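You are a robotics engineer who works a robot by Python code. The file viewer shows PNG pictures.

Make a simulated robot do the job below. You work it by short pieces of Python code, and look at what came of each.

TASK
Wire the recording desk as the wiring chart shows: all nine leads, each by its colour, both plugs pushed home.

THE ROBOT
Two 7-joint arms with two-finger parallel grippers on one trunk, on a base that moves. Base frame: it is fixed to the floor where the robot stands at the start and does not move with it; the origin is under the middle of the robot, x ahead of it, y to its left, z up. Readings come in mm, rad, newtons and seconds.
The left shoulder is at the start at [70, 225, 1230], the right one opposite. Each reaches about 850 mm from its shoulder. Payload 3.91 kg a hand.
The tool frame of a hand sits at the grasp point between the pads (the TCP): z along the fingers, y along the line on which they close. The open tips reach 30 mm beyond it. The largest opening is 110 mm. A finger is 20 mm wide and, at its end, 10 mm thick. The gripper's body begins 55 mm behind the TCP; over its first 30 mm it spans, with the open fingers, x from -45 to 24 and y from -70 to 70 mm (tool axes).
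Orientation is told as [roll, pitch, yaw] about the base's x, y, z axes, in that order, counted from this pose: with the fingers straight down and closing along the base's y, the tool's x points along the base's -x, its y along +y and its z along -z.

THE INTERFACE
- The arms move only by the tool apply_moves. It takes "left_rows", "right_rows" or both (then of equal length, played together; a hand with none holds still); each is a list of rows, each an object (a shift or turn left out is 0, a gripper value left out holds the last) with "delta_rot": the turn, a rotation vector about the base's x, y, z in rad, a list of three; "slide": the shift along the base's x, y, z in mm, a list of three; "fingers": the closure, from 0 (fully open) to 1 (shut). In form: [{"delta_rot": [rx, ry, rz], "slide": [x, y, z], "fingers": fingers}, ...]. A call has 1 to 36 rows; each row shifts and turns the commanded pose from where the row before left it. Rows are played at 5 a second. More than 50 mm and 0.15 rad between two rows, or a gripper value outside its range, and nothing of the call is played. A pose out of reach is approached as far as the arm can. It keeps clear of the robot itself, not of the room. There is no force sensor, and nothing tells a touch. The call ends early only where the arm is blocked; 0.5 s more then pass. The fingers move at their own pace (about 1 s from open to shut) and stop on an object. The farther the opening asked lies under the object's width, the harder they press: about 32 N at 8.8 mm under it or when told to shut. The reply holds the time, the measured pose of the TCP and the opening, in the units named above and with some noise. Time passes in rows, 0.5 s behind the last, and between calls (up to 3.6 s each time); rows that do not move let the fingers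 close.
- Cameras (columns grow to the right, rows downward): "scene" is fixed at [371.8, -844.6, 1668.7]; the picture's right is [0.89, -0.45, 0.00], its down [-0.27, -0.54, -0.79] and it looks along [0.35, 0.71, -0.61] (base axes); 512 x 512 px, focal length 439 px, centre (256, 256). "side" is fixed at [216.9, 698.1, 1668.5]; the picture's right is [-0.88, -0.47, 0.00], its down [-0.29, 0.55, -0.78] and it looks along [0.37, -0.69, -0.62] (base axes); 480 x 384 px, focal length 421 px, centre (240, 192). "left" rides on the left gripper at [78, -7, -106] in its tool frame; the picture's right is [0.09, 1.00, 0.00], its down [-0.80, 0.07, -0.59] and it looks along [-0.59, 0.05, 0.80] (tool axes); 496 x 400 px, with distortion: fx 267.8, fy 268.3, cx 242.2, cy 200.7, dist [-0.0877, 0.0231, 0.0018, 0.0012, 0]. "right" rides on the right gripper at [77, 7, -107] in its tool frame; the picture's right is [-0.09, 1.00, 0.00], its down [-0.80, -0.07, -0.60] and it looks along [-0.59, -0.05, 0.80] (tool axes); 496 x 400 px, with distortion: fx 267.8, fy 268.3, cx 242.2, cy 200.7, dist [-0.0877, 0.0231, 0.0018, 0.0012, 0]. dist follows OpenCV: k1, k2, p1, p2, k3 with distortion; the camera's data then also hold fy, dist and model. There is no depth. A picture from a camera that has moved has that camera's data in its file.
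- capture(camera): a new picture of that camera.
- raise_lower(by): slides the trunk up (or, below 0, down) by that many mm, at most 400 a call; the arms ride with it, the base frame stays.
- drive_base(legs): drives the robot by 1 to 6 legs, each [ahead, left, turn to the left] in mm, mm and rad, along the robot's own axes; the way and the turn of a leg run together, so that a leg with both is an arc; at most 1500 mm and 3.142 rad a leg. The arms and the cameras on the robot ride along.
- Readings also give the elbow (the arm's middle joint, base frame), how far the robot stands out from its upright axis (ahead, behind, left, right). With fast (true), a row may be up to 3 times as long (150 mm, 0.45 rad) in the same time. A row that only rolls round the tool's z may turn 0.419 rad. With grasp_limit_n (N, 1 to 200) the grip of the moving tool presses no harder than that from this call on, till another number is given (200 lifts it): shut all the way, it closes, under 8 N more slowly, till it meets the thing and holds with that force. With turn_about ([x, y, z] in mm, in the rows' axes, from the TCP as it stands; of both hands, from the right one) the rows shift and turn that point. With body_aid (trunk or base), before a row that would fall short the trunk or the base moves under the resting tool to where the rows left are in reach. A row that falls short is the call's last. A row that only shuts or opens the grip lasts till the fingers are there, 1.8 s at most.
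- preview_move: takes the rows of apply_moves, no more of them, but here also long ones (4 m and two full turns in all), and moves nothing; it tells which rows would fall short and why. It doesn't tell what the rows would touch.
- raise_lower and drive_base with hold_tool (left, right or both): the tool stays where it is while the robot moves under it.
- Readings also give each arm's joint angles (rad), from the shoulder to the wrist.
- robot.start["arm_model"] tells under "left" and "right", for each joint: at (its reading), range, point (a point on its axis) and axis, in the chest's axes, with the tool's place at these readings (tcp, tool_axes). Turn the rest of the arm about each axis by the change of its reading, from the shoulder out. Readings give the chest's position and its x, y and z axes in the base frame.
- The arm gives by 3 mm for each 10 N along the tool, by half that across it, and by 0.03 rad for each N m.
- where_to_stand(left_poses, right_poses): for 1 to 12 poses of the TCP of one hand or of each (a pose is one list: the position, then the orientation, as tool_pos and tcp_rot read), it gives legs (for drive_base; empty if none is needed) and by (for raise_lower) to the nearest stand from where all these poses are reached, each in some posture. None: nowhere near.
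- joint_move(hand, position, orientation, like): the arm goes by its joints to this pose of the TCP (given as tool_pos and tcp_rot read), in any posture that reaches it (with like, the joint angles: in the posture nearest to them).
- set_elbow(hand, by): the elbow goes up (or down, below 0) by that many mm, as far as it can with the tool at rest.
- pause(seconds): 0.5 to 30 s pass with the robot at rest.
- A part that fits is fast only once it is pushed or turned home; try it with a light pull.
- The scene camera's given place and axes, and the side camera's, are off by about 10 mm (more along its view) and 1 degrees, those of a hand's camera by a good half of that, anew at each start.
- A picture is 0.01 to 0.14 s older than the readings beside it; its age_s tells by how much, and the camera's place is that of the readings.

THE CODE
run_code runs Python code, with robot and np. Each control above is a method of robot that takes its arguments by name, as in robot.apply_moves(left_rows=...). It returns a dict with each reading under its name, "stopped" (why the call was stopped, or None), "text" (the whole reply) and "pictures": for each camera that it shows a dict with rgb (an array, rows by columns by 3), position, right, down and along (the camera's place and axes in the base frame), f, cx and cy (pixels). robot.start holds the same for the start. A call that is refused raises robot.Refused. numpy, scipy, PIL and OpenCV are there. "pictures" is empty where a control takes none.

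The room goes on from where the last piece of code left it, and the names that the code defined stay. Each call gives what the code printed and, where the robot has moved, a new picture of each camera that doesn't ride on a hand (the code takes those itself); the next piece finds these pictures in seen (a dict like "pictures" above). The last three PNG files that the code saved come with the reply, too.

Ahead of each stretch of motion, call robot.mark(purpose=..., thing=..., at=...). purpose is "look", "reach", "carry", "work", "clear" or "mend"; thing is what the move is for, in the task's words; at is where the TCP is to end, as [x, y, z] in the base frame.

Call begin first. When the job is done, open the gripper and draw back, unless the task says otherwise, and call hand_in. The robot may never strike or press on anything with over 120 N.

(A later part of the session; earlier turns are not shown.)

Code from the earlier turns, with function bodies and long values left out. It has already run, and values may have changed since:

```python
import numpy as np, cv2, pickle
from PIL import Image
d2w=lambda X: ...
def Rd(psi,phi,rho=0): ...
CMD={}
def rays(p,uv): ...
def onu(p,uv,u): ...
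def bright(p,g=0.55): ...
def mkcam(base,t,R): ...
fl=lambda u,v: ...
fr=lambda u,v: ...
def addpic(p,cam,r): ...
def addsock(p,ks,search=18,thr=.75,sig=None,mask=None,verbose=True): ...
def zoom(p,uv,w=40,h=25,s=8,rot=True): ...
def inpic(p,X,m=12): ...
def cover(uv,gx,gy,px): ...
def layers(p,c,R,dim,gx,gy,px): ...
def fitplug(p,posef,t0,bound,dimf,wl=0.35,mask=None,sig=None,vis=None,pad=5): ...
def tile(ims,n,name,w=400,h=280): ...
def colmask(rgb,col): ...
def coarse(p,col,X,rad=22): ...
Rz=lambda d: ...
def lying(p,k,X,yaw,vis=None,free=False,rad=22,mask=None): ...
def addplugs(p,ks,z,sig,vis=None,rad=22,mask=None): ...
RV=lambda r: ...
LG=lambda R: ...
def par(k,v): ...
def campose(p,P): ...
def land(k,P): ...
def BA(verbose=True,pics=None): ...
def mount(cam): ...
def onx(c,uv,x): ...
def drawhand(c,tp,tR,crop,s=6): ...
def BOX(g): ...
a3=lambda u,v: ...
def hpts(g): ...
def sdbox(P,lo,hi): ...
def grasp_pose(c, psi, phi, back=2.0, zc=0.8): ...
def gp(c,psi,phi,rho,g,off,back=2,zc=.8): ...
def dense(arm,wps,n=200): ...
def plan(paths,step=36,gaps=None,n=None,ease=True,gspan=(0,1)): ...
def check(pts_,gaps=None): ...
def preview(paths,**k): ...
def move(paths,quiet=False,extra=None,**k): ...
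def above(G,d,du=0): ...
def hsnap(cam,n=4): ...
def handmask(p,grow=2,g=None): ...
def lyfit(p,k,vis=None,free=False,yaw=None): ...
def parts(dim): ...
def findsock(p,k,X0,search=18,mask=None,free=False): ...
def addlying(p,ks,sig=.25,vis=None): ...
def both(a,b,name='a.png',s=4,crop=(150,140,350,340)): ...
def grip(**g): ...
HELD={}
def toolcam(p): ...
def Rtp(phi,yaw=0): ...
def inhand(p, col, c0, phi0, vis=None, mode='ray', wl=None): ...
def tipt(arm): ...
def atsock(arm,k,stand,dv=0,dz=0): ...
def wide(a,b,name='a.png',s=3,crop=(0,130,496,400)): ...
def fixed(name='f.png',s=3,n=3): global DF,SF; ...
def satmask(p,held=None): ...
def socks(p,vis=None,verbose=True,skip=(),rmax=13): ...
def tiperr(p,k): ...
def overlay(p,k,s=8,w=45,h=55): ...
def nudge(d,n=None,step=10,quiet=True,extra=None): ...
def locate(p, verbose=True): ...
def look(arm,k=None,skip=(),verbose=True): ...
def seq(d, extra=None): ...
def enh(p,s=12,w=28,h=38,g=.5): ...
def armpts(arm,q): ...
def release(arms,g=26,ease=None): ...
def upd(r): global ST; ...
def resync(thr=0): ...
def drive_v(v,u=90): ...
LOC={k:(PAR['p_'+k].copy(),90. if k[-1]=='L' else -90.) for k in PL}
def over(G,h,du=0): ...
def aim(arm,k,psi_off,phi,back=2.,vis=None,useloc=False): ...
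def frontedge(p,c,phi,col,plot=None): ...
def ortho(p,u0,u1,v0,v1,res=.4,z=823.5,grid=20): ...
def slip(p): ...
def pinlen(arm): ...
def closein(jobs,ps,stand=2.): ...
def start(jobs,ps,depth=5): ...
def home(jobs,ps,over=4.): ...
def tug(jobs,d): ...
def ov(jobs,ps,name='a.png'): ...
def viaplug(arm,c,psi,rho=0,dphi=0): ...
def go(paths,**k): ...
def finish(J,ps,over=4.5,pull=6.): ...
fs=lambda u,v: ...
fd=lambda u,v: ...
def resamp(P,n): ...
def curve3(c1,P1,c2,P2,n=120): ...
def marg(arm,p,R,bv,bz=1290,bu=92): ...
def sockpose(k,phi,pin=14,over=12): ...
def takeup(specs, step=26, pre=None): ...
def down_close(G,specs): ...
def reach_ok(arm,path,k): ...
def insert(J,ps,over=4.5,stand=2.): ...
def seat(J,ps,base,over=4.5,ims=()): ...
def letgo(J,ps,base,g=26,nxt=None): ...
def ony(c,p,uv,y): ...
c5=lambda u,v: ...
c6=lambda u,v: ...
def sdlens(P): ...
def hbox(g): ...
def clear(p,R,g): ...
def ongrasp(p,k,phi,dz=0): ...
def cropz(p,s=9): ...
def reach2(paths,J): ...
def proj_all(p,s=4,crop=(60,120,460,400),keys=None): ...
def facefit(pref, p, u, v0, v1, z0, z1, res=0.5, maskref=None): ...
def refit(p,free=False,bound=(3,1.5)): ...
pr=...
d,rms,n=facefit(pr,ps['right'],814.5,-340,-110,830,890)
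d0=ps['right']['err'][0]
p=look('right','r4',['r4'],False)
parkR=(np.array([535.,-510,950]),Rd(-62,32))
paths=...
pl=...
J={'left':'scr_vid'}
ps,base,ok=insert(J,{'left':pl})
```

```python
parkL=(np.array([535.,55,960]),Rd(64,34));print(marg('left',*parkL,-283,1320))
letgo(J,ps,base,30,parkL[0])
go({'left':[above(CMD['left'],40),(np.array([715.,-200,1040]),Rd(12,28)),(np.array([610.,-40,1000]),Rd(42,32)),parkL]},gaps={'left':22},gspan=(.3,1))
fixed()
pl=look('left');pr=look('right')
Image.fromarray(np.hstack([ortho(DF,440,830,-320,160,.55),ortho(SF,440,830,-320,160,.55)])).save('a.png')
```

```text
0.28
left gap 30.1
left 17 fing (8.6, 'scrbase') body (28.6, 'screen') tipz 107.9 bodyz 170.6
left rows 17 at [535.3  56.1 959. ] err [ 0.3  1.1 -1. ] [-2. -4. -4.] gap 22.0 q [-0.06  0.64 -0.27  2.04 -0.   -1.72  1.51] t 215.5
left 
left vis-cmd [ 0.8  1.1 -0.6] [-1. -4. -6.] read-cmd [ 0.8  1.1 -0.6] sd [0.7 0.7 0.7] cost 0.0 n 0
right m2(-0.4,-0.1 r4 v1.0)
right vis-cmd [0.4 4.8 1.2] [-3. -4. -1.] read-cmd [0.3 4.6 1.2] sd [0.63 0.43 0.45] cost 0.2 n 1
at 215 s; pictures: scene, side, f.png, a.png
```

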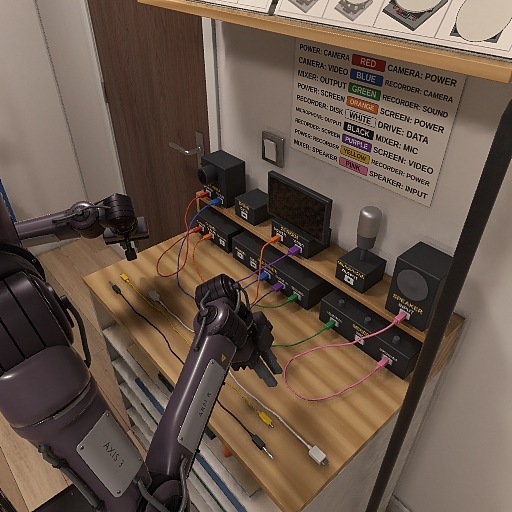

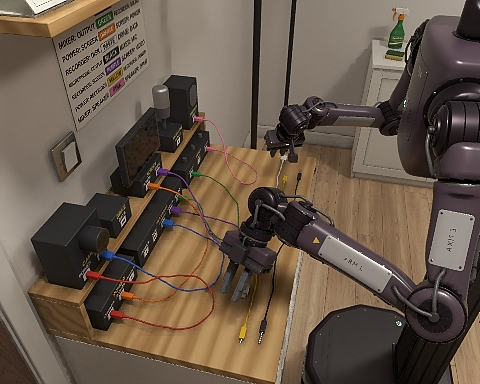

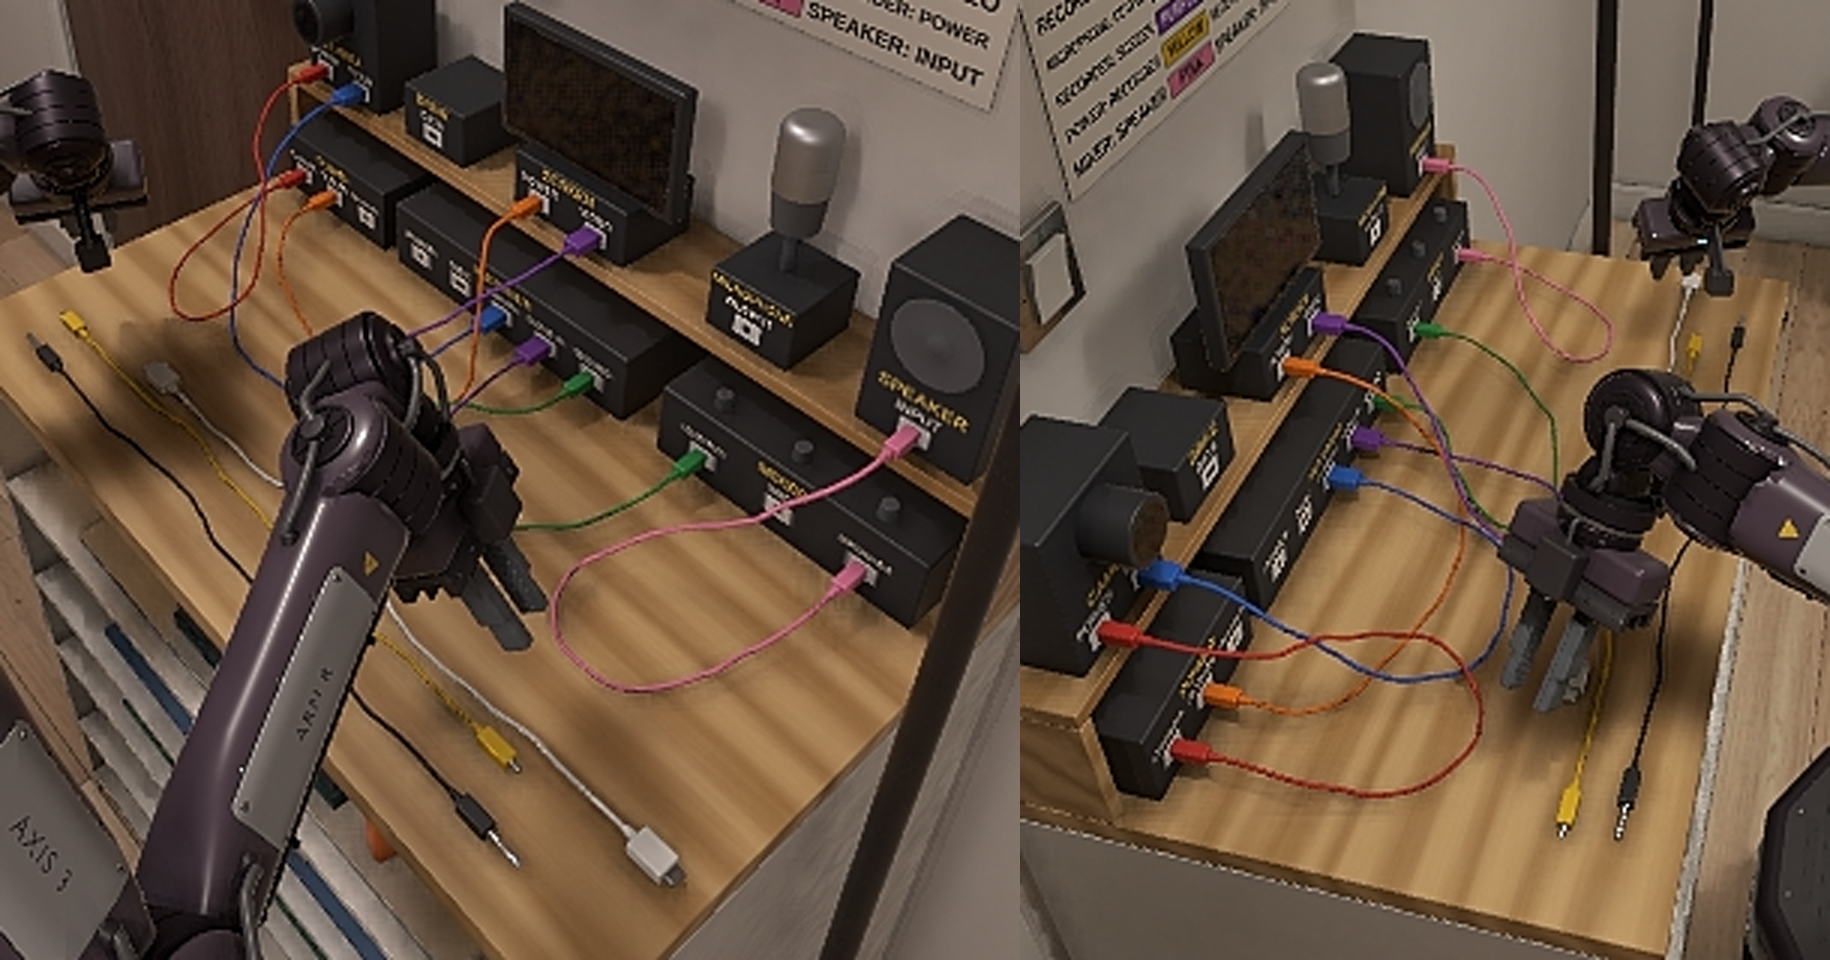

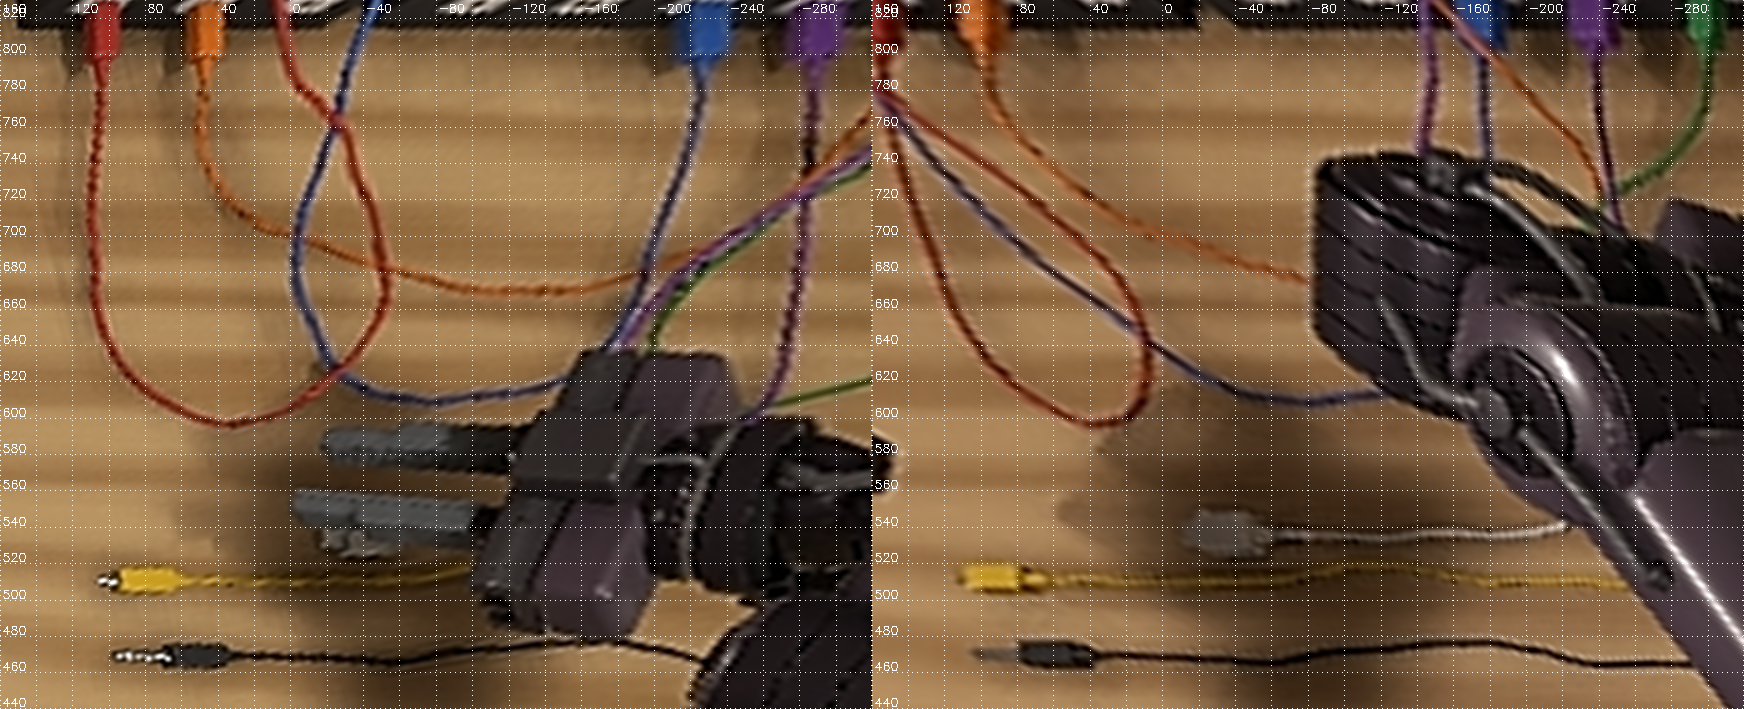

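```python
fs=lambda P:(np.array(P,float)+.5)/3-.5+[100,170]
fd=lambda P:(np.array(P,float)-[1020,0]+.5)/3-.5+[60,64]
red=curve3(SF,fs([(300,74),(280,88),(262,118),(256,150),(262,190),(262,235),(250,282),(228,310),(200,320),(178,312),(172,290)]),DF,fd([(1142,639),(1190,650),(1240,657),(1290,652),(1330,638),(1380,633),(1425,638),(1460,665),(1478,700),(1479,735),(1455,772)]))
blue=curve3(SF,fs([(335,100),(305,115),(278,148),(260,190),(242,240),(232,300),(238,345),(262,375)]),DF,fd([(1180,579),(1225,596),(1280,625),(1330,652),(1375,675),(1420,680),(1465,670),(1495,645)]))
pur=curve3(SF,fs([(565,248),(520,275),(470,301),(412,333)]),DF,fd([(1345,326),(1385,342),(1415,385),(1445,450),(1470,505)]))
for n,c in (('red',red),('blue',blue),('purple',pur)): print(n);print(c[::10].round(0))
```

```text
red
[[816. 117. 974.]
 [790. 116. 969.]
 [767. 108. 959.]
 [746.  95. 947.]
 [728.  73. 931.]
 [713.  45. 918.]
 [699.  22. 903.]
 [681.   3. 887.]
 [660. -13. 872.]
 [640. -19. 855.]
 [619. -11. 838.]
 [601.  13. 827.]
 [597.  45. 822.]
 [607.  68. 821.]]
blue
[[817.  56. 971.]
 [793.  59. 969.]
 [772.  60. 962.]
 [754.  58. 951.]
 [737.  55. 937.]
 [720.  50. 920.]
 [703.  44. 901.]
 [686.  39. 883.]
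 [669.  28. 866.]
 [650.  13. 851.]
 [635.  -6. 837.]
 [620. -31. 826.]
 [613. -56. 816.]]
purple
[[ 816. -278.  972.]
 [ 800. -278.  971.]
 [ 787. -277.  968.]
 [ 775. -273.  964.]
 [ 765. -268.  959.]
 [ 755. -262.  953.]
 [ 746. -255.  946.]
 [ 738. -248.  938.]
 [ 730. -240.  931.]
 [ 721. -232.  923.]
 [ 713. -224.  914.]
 [ 705. -216.  905.]
 [ 697. -208.  896.]
 [ 695. -202.  886.]
 [ 692. -195.  877.]]
at 215 s; pictures: none, as the robot has not moved
```

```python
SP={'left':('yellowL',90,36,22,3),'right':('yellowR',-90,26,21,2)}
robot.mark(purpose='reach',thing='yellow lead',at=d2w(grasp_pose(LOC['yellowL'][0],90,36,3,0)[0]).tolist())
G=takeup(SP)
```

```text
left 10 fing (253.1, 'lowdev') body (233.3, 'lens') tipz 15.0 bodyz 75.5
right 10 fing (218.1, 'pole') body (228.8, 'pole') tipz 15.0 bodyz 85.3
left rows 10 at [511.4  69.7 866.1] err [ 1.5  2.3 -0.6] [-3. -0.  1.] gap 22.0 q [ 0.04  0.64 -0.51  1.74  0.14 -1.76  1.92] t 218.0
right rows 10 at [ 510.4 -510.6  869.8] err [0.3 2.7 1.9] [-2. -0.  6.] gap 21.7 q [ 0.06  0.37 -0.46  1.76 -0.22 -1.85  2.21] t 218.0
left 
left vis-cmd [ 1.3  2.3 -0.8] [-2. -0. -0.] read-cmd [ 1.3  2.3 -0.8] sd [0.7 0.7 0.7] cost 0.0 n 0
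yellowL moved [0.2 0.9 0. ] yaw [89.7] rms 7.5
left down by [ -1.1  -1.4 -14.2]
right 
right vis-cmd [0.3 3.  1.9] [-2. -1.  7.] read-cmd [0.3 3.  1.9] sd [0.7 0.7 0.7] cost 0.0 n 0
yellowR moved [ 0.4 -0.4  0. ] yaw [-89.2] rms 4.9
right down by [  0.1  -3.5 -16.9]
at 218 s; pictures: scene, side, a.png
```

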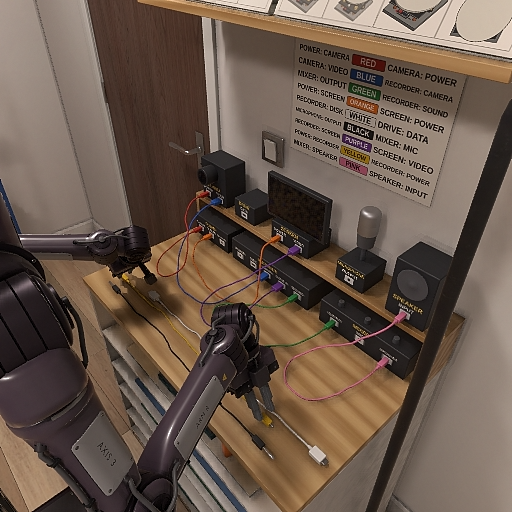

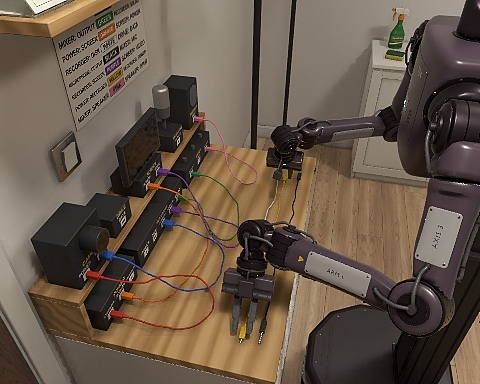

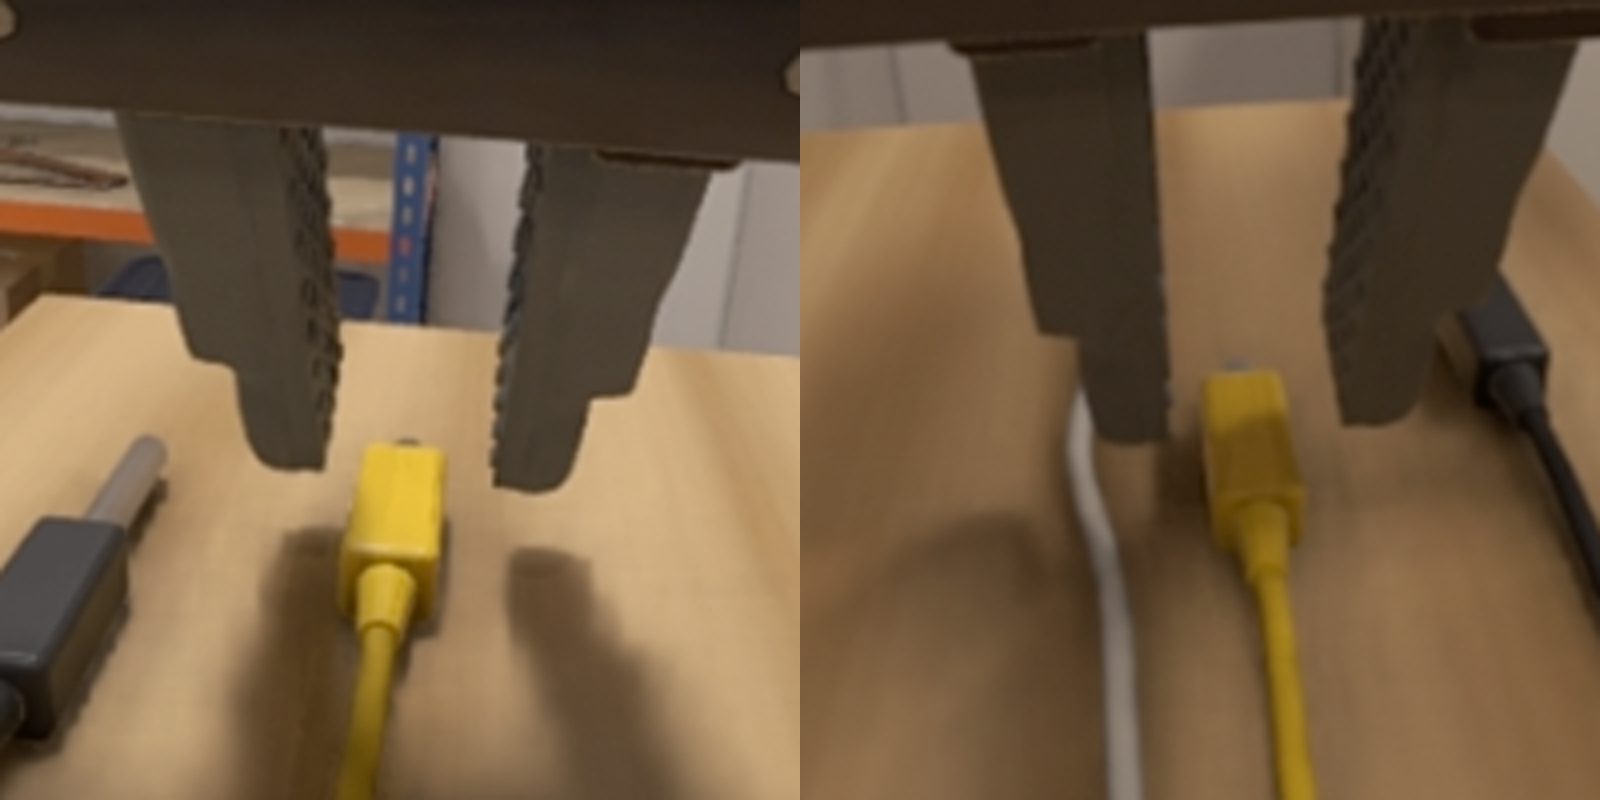

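```python
G['right']=(G['right'][0]+[-1.5,0,0],G['right'][1]);G['left']=(G['left'][0]+[0,0,-.5],G['left'][1])
down_close(G,SP)
```

```text
left rows 3 at [508.2  67.  850.8] err [-0.6  1.1 -1.2] [-3. -0.  1.] gap 22.0 q [ 0.05  0.63 -0.54  1.7   0.14 -1.73  1.94] t 219.8
right rows 3 at [ 508.4 -514.7  852.2] err [-0.3  2.1  1.1] [-3.  3. -1.] gap 21.7 q [ 0.06  0.38 -0.47  1.72 -0.21 -1.81  2.23] t 219.8
left plug in tool [ 0.7 -0.4 29.8] moved [-0.6  0.1] tipz -0.6
right plug in tool [ 0.9  1.5 28. ] moved [-0.2  0.4] tipz -0.9
left gap 11.9 err [-0.3  0.8 -1. ] t 220.5
right gap 11.9 err [-0.5  2.   1. ] t 220.5
left yellowL centre in tool [ 0.39  0.05 30.15] shift (axis,up) [0.21 0.06]
right yellowR centre in tool [ 0.64 -0.25 27.96] shift (axis,up) [-0. -0.]
at 221 s; pictures: scene, side, a.png
```

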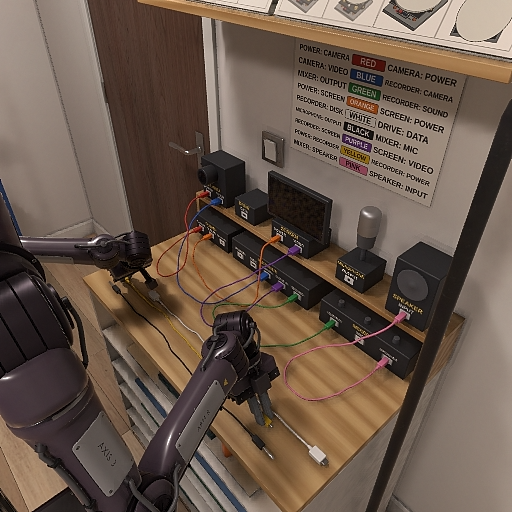

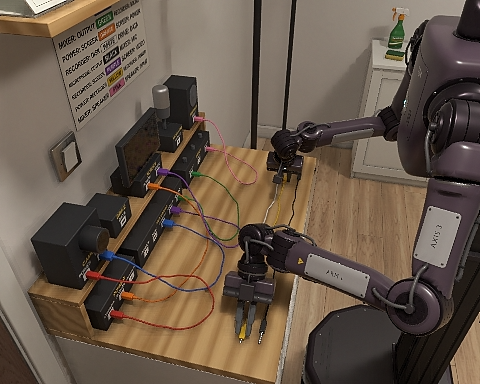

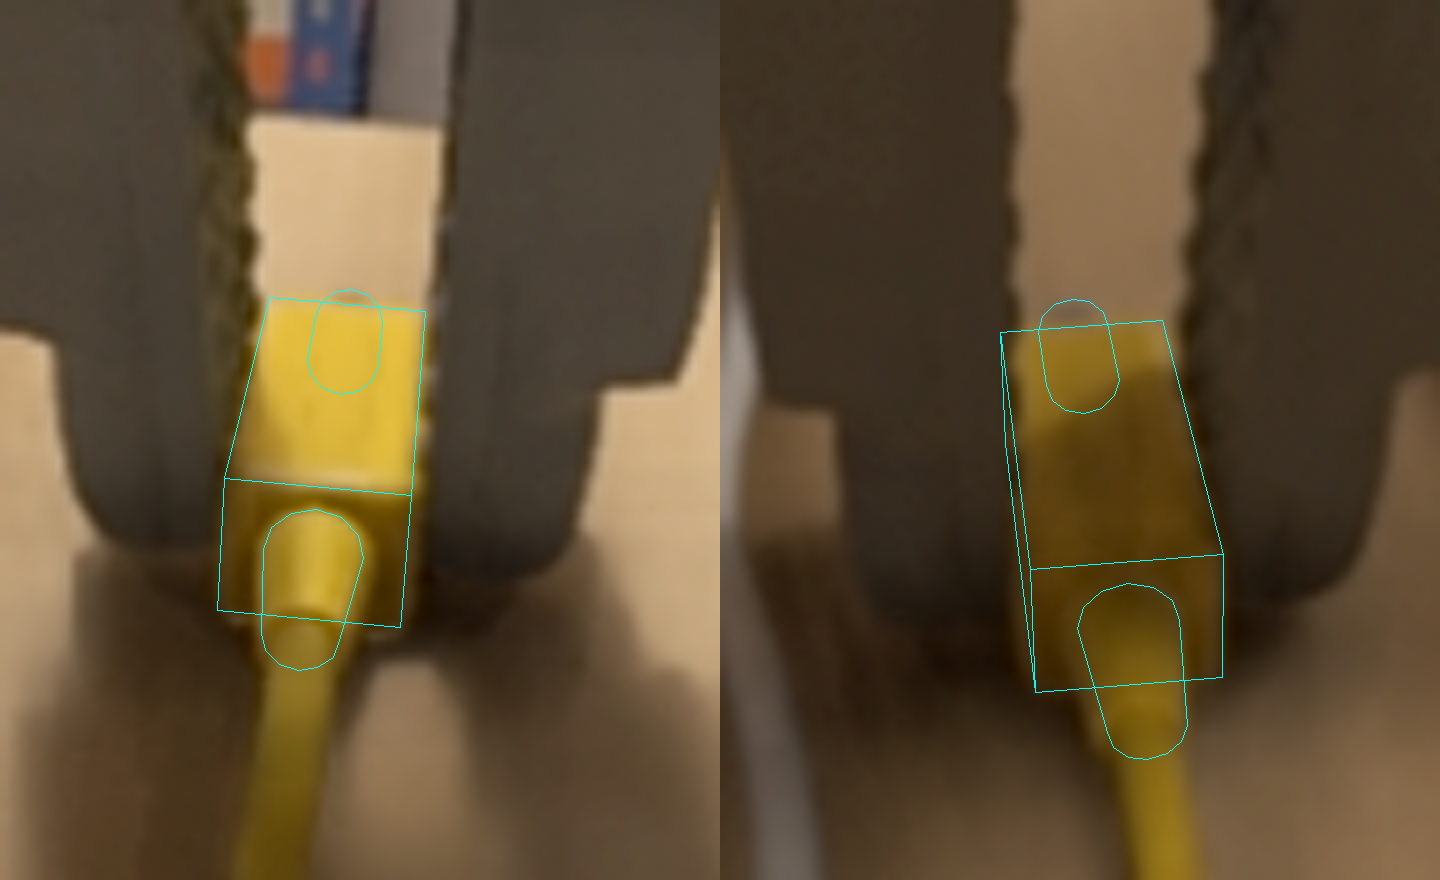

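```python
robot.mark(purpose='carry',thing='yellow lead',at=d2w(atsock('left','p3',9)[0]).tolist())
paths={'left':[viaplug('left',(512,78,865),86),viaplug('left',(560,45,945),58),viaplug('left',(660,-35,950),22),viaplug('left',(735,-50,885),2),viaplug('left',(762,-10,856),0),atsock('left','p3',18),atsock('left','p3',9)],
       'right':[viaplug('right',(511,-523,868),-86),viaplug('right',(530,-530,925),-68,0,3),viaplug('right',(565,-545,955),-58,0,5),viaplug('right',(600,-535,960),-55,0,5),viaplug('right',(620,-495,955),-55,0,5),viaplug('right',(628,-470,950),-55,0,5)]}
rows,pts_=plan(paths)
PL=[p+R@HELD['left']['c'] for p,R in zip(*pts_['left'])];PR=[p+R@HELD['right']['c'] for p,R in zip(*pts_['right'])]
for a_,b_ in zip(PL,PR): print(a_.round(0),b_.round(0),round(np.linalg.norm(a_-b_)))
print(reach2(paths,{'left':'p3'}))
```

```text
[509.  83. 827.] [ 508. -528.  826.] 612
[510.  82. 842.] [ 509. -527.  834.] 609
[513.  77. 868.] [ 509. -525.  849.] 602
[519.  72. 891.] [ 511. -523.  864.] 596
[528.  66. 912.] [ 512. -523.  877.] 590
[540.  59. 930.] [ 515. -524.  887.] 585
[552.  51. 942.] [ 517. -525.  897.] 579
[564.  42. 946.] [ 521. -526.  906.] 571
[578.  29. 947.] [ 525. -528.  914.] 561
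[593.  14. 948.] [ 529. -530.  923.] 548
[609.  -1. 949.] [ 536. -533.  933.] 537
[626. -16. 950.] [ 546. -539.  944.] 529
[645. -28. 950.] [ 559. -544.  953.] 523
[663. -36. 950.] [ 573. -544.  957.] 516
[685. -41. 937.] [ 590. -540.  959.] 508
[709. -46. 913.] [ 603. -533.  960.] 500
[730. -49. 890.] [ 611. -520.  959.] 490
[747. -40. 872.] [ 617. -503.  956.] 488
[761. -13. 857.] [ 623. -488.  954.] 504
[769.  10. 850.] [ 626. -476.  951.] 516
[780.  10. 850.] [ 628. -470.  950.] 514
True
at 221 s; pictures: scene, side
```

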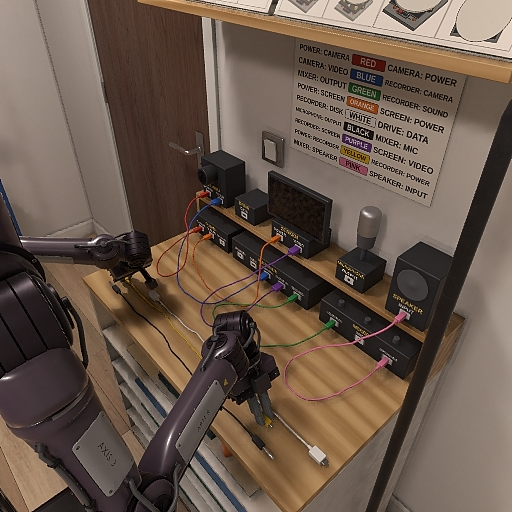

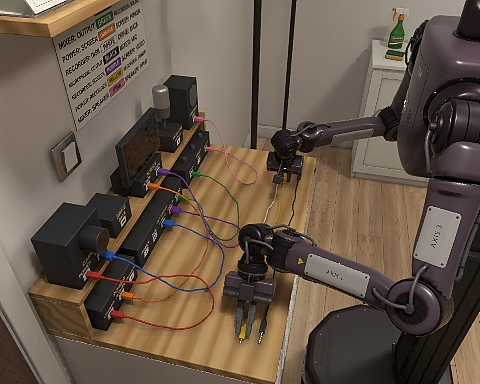

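```python
p1_={'left':[viaplug('left',(511,79,865),87),viaplug('left',(535,72,935),68),viaplug('left',(612,58,965),55)],
       'right':[viaplug('right',(510,-524,865),-87),viaplug('right',(535,-520,935),-68,0,4),viaplug('right',(612,-522,965),-58,0,5)]}
if go(p1_):
    paths={'left':[viaplug('left',(675,-30,955),24),viaplug('left',(735,-50,888),2),viaplug('left',(762,-10,856),0),atsock('left','p3',18),atsock('left','p3',9)],
       'right':[viaplug('right',(630,-555,965),-58,0,5),viaplug('right',(640,-530,960),-58,0,5),viaplug('right',(645,-485,955),-58,0,5)]}
    print([clear(*w,12) for w in paths['right']])
    if reach2(paths,{'left':'p3'}) and go(paths):
        pl=look('left','p3');print(slip(pl));Image.fromarray(overlay(pl,'p3')).save('a.png');Image.fromarray(proj_all(pl,3,(0,100,496,400))).save('b.png');fixed()
```

```text
left 8 fing (190.2, 'lens') body (178.5, 'lens') tipz 0.3 bodyz 60.8
right 8 fing (191.5, 'pole') body (204.6, 'mic') tipz -1.9 bodyz 68.4
left rows 8 at [603.4  45.4 988. ] err [ 1.3  1.7 -1.6] [-4. -3. -3.] gap 11.8 q [ 0.14  0.58 -0.31  1.92 -0.06 -1.68  1.36] t 222.6
right rows 8 at [ 605.1 -506.4  991.3] err [0.2 3.7 2. ] [ 2. -7.  2.] gap 11.9 q [ 0.27  0.32 -0.36  1.84 -0.46 -1.88  1.76] t 222.6
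[{'fing': (155.7, 'pole'), 'body': (170.2, 'pole'), 'tipz': 136.8, 'bodyz': 202.5}, {'fing': (169.0, 'lowdev'), 'body': (176.2, 'mic'), 'tipz': 131.8, 'bodyz': 197.5}, {'fing': (162.4, 'lowdev'), 'body': (170.4, 'mic'), 'tipz': 126.8, 'bodyz': 192.5}]
left 13 fing (26.0, 'lowdev') body (74.7, 'lowdev') tipz 23.1 bodyz 83.7
right 13 fing (156.6, 'pole') body (170.4, 'mic') tipz 126.8 bodyz 192.5
left rows 13 at [763.2  11.1 874.8] err [ 0.9  0.8 -0.1] [-2.  5.  1.] gap 11.9 q [ 0.47  0.42 -0.3   1.14 -0.5  -0.78  0.76] t 225.9
right rows 13 at [ 638.4 -470.7  980.8] err [0.6 2.4 1.5] [ 1. -5.  1.] gap 11.8 q [ 0.41  0.28 -0.5   1.67 -0.41 -1.86  1.8 ] t 225.9
left r1(0.5,-0.5 r9 v1.0) r2(0.7,-0.5 r9 v1.0)
left vis-cmd [0.7 1.1 0.2] [-2.  6. -1.] read-cmd [ 1.   1.5 -0.4] sd [0.41 0.24 0.24] cost 1.3 n 2
left p3 tip [-8.4   1.07 -0.03] axis [ 0.  -0.3]
0.36
at 226 s; pictures: scene, side, a.png, b.png, f.png
```

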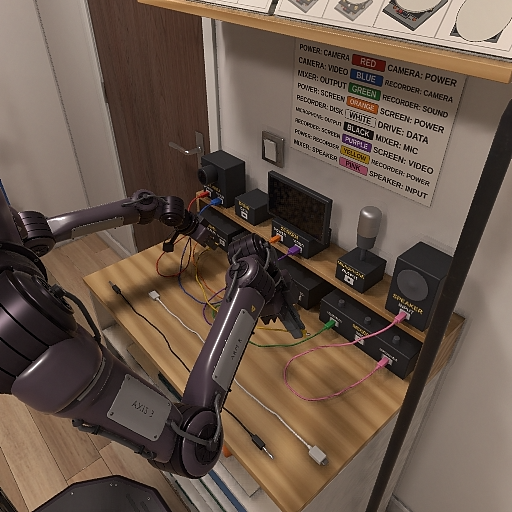

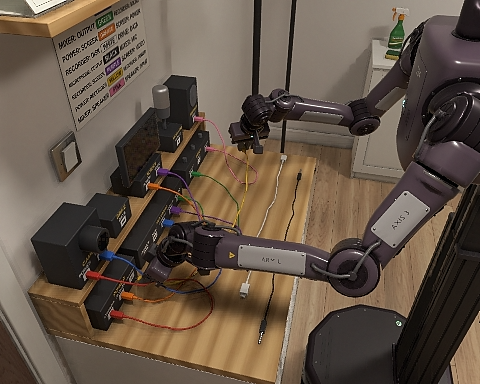

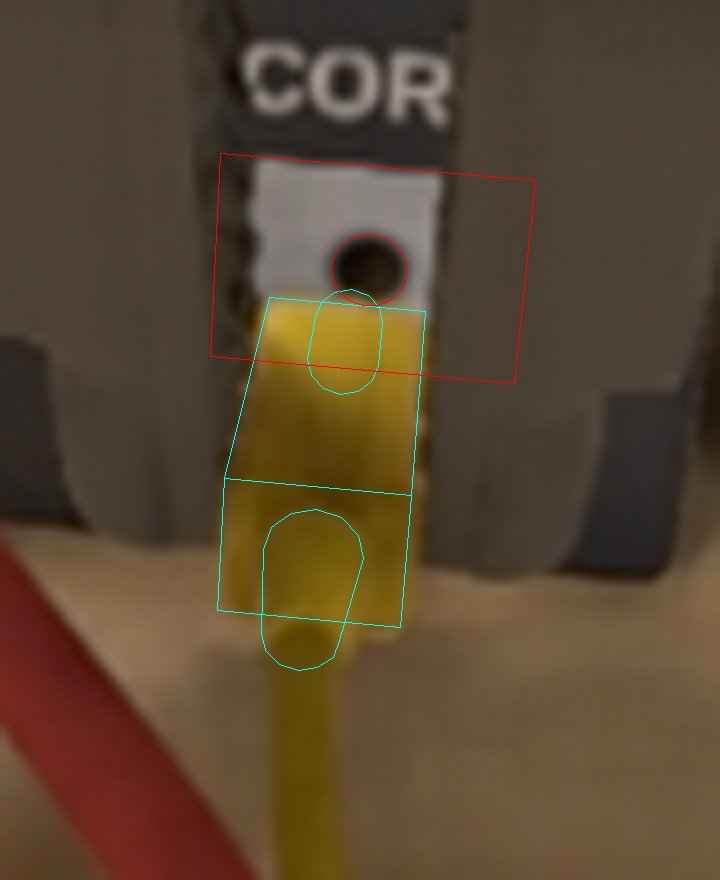

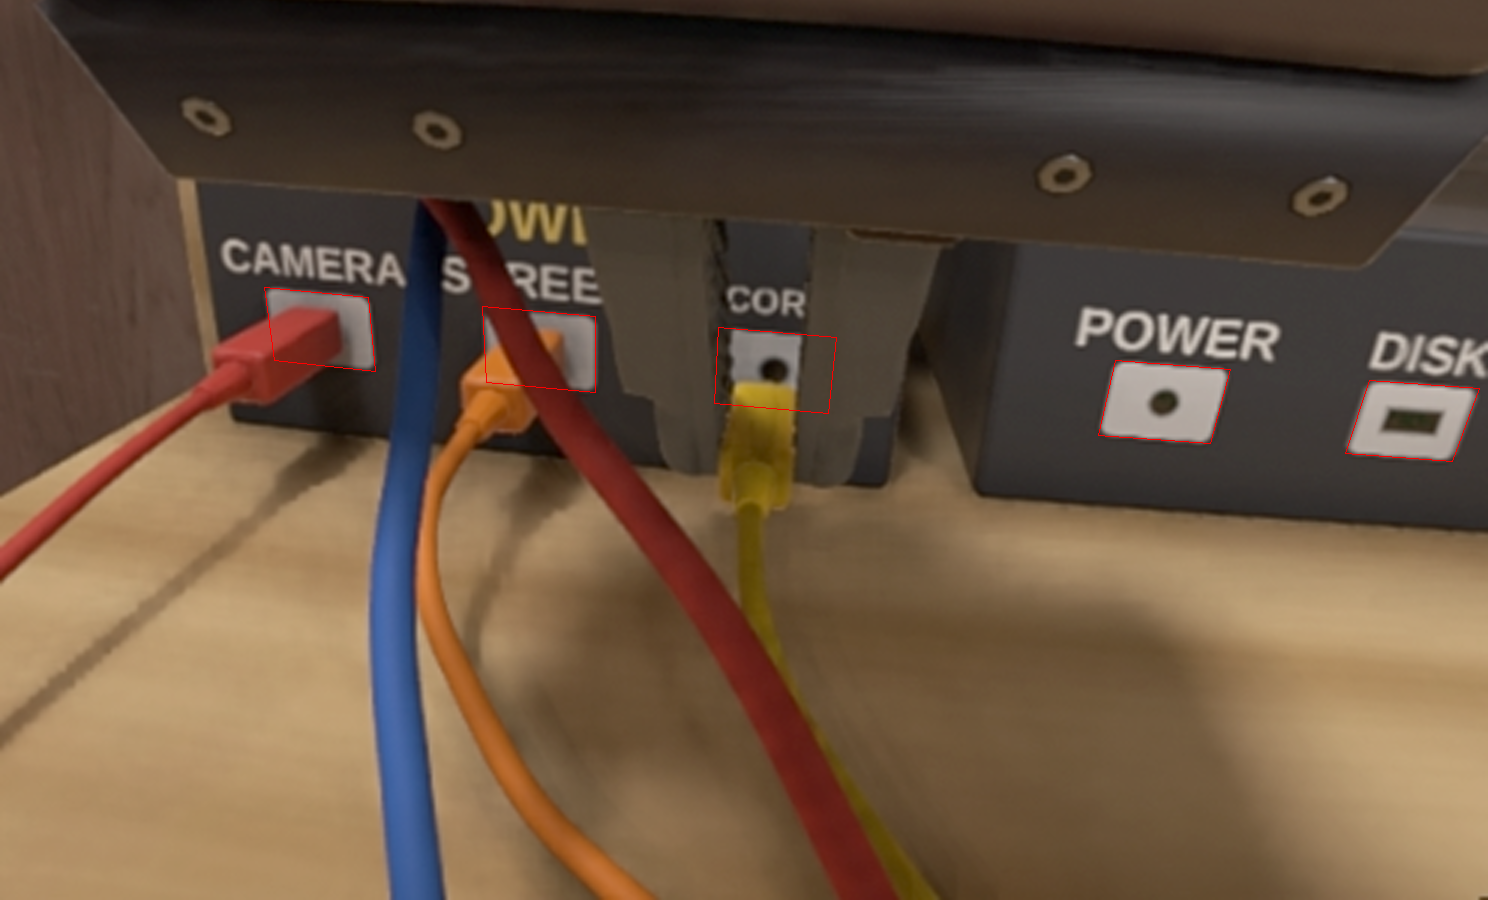

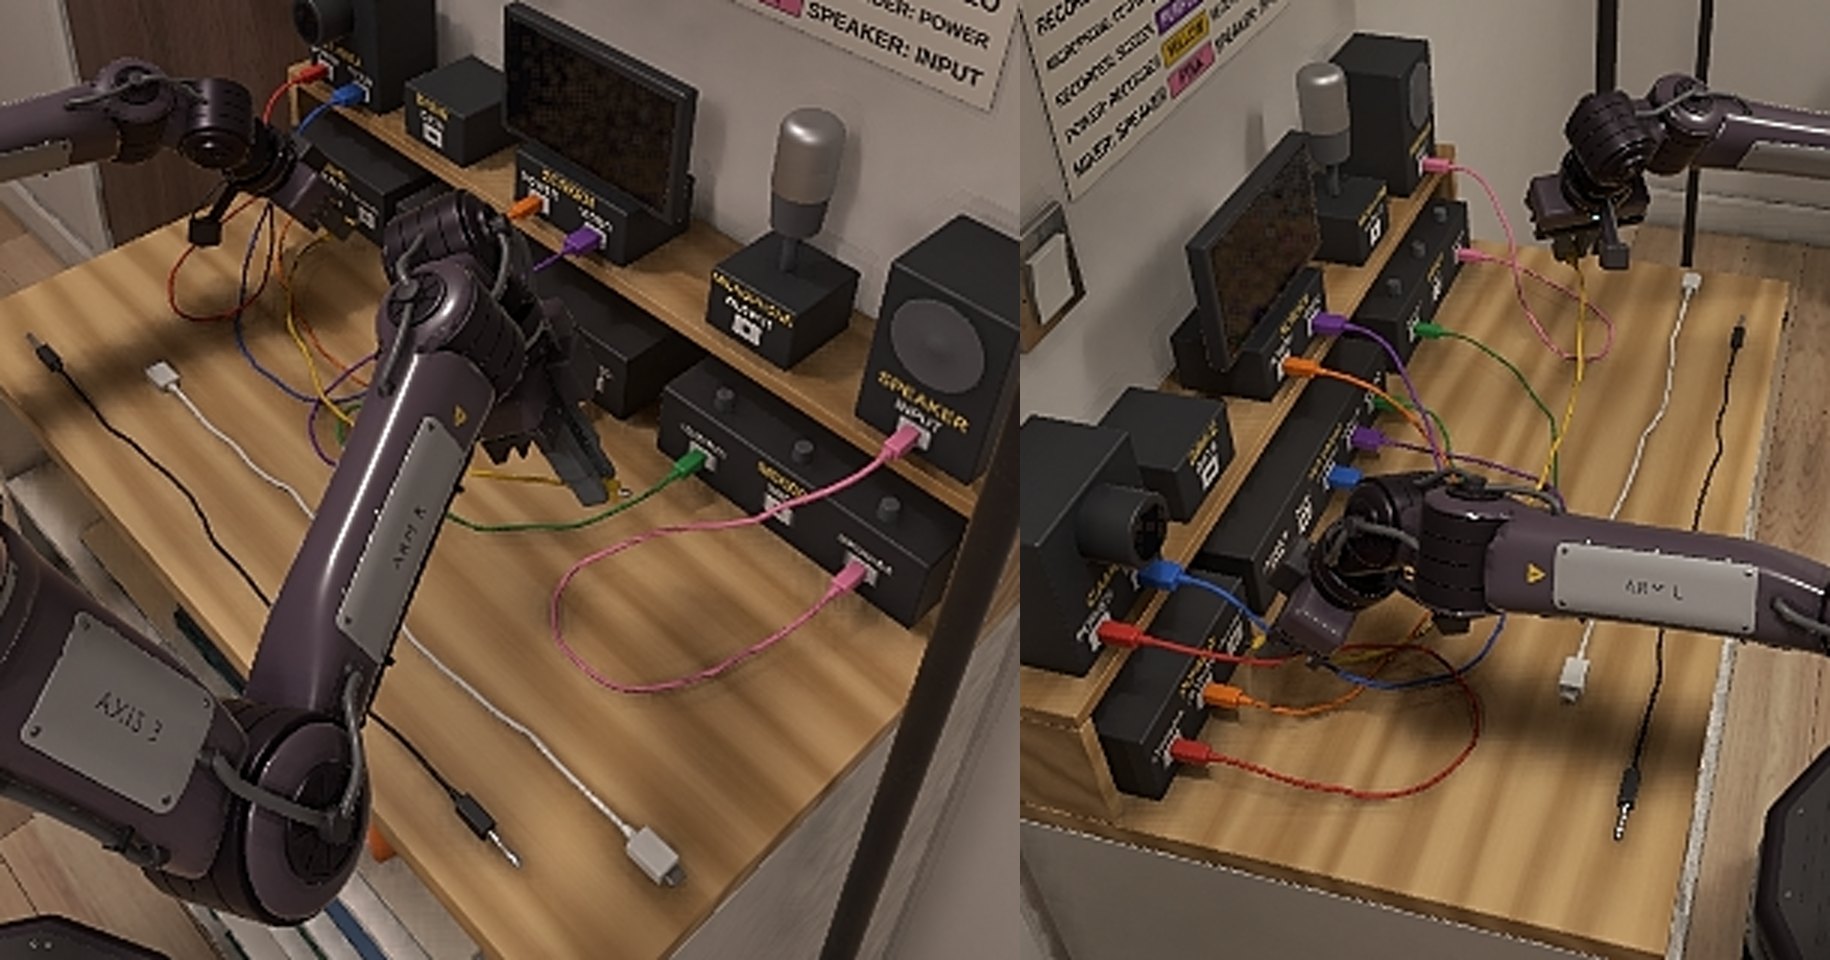

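```python
J={'left':'p3'};ps,base,ok=insert(J,{'left':pl});print(ok);fixed()
```

```text
left p3 tip [-0.91  0.12 -0.83] axis [ 0.  -0.3]
left base lag [ 1.8  1.3 -0.7] slip 2.04
left p3 tip [3.54 0.   0.41] axis [ 0.1 -0.4]
left slip 0.97 lag [-0.6  1.2 -0.1] [-3.  8.  2.]
left p3 tip [10.17  0.2   0.3 ] axis [-0.  -0.5]
left HOME slip 1.06 lag [-4.9  1.5 -0.2] [-1.  8. -1.]
pressed by {'left': np.float64(6.7)}
left p3 tip [10.29  0.09  0.31] axis [0.1 0.1]
left TUG slip 1.08 lag [ 3.9  1.2 -0.6] [ 1. -2.  2.]
left depth change under pull 0.13
True
at 230 s; pictures: scene, side, a.png, f.png
```

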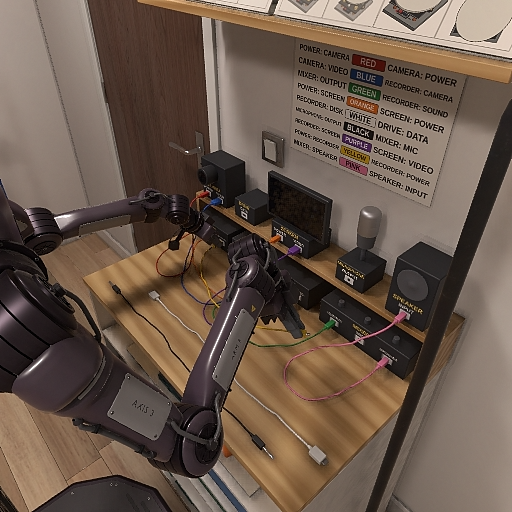

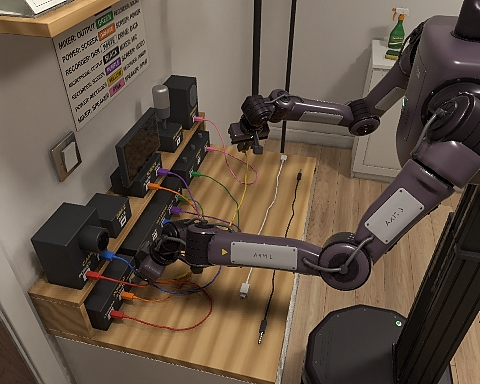

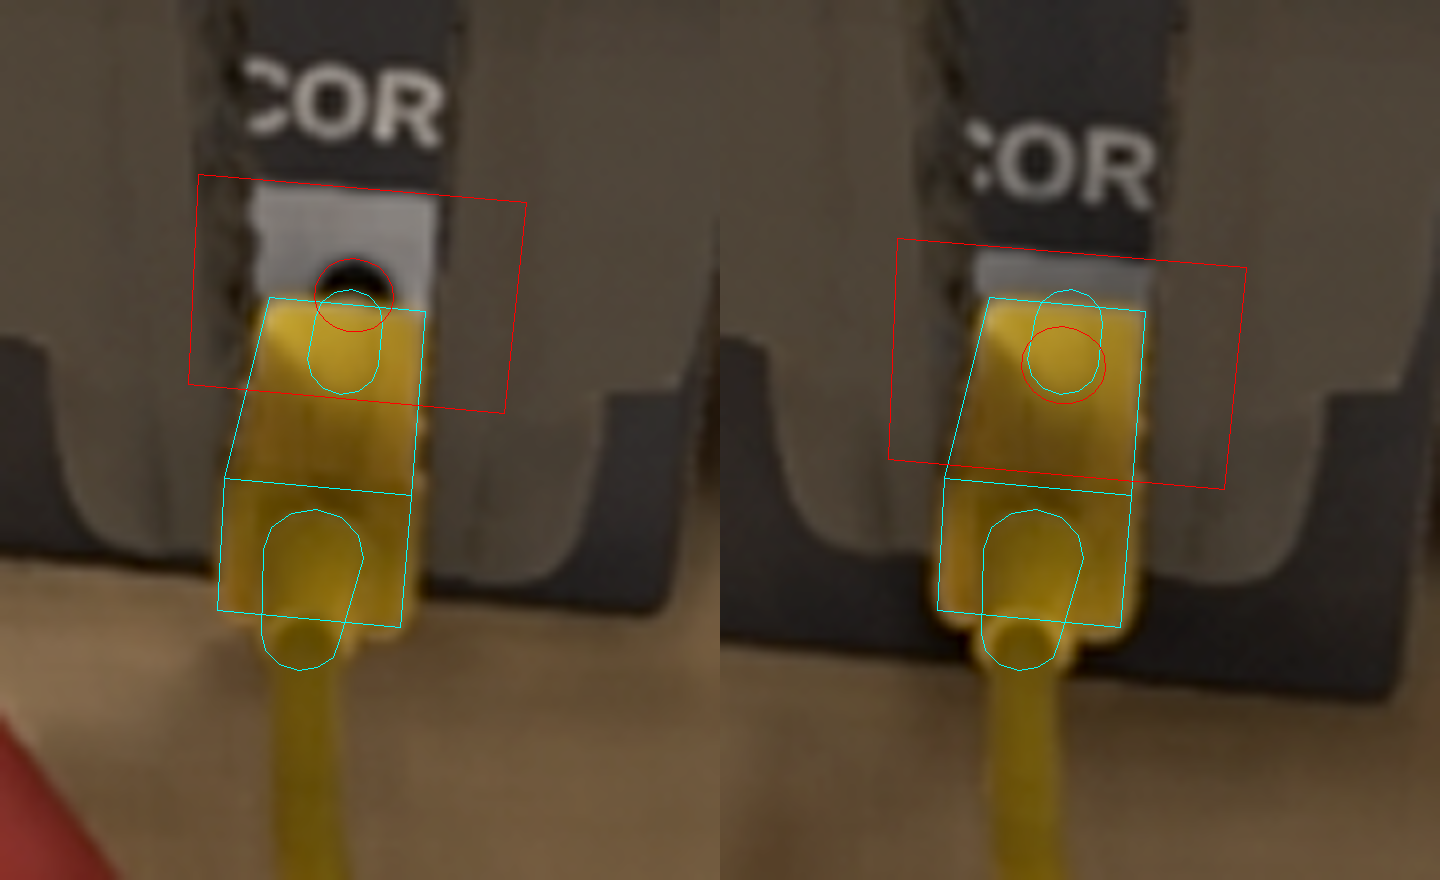

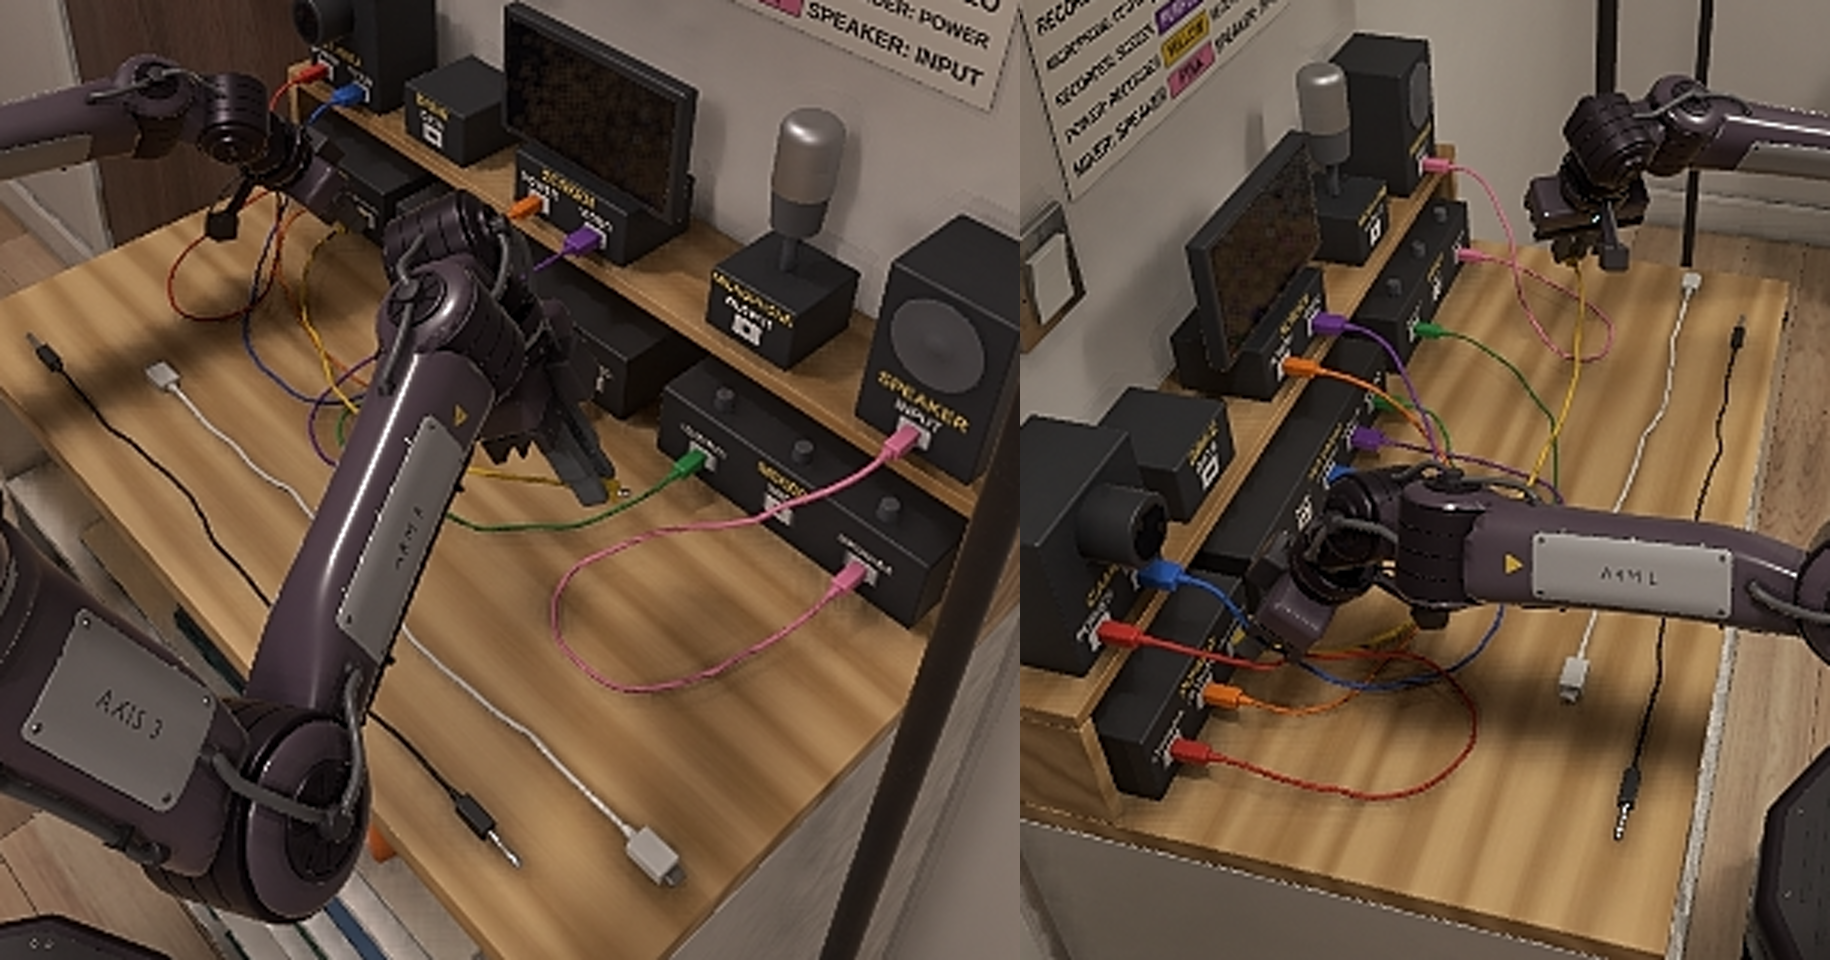

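```python
gw=grasp_pose(LOC['whiteL'][0],90,26,2,0);print(marg('left',*gw,-283,1320),marg('left',*over(gw,55),-283,1320))
for bv in (-55,-68,-80):
    g_=grasp_pose([540,-651+283+bv],-90,36,3,0)
    print(bv,marg('right',*atsock('right','r1',-20),bv,1320),marg('right',*g_,bv,1320),marg('right',*over(g_,55),bv,1320),marg('right',*sockpose('r2',36),bv,1320),marg('left',*sockpose('drive',26),bv,1320))
letgo(J,ps,base,24,[650,-50,985])
go({'left':[above(CMD['left'],28),(np.array([735.,-42,925]),Rd(3,36)),(np.array([655.,-55,975]),Rd(25,34))],
    'right':[viaplug('right',(712,-488,1005),-55,0,5)]},gaps={'left':31},gspan=(.6,1))
robot.mark(purpose='reach',thing='white lead',at=d2w(gw[0]).tolist())
SP={'left':('whiteL',90,26,31,2)}
G=takeup(SP,pre={'left':[(np.array([565.,-55,955]),Rd(62,30))]},step=34)
fixed()
```

```text
0.21 0.07
-55 0.26 0.29 0.17 0.59 0.18
-68 0.21 0.29 0.17 0.56 0.23
-80 0.14 0.29 0.17 0.53 0.26
left gap 24.0
left 8 fing (8.5, 'lowdev') body (58.3, 'shelf') tipz 24.0 bodyz 84.6
right 8 fing (118.9, 'mic') body (118.5, 'mic2') tipz 126.8 bodyz 192.5
left rows 8 at [655.5 -53.5 973.4] err [ 0.5  1.5 -1.6] [-5. -2. -3.] gap 30.8 q [ 0.23  0.4  -0.34  1.81 -0.33 -1.46  1.15] t 232.7
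right rows 8 at [ 703.9 -475.3 1028.5] err [-0.3  1.2 -0.8] [0. 0. 2.] gap 11.8 q [ 0.61  0.2  -0.44  1.48 -0.43 -1.84  1.67] t 232.7
left 15 fing (139.0, 'lowdev') body (182.1, 'drive') tipz 15.0 bodyz 85.3
left rows 15 at [534.  -51.5 866.6] err [-0.5  2.1 -1.3] [ 0.  1. -2.] gap 30.8 q [ 0.17  0.41 -0.62  1.68  0.17 -1.84  1.94] t 236.1
left 
left vis-cmd [ 0.   1.4 -0.7] [ 0.  0. -2.] read-cmd [ 0.   1.4 -0.7] sd [0.7 0.7 0.7] cost 0.0 n 0
whiteL moved [-0.1  1.   0. ] yaw [89.8] rms 6.8
left down by [ -0.1  -0.3 -14.3]
at 236 s; pictures: scene, side, a.png, f.png
```

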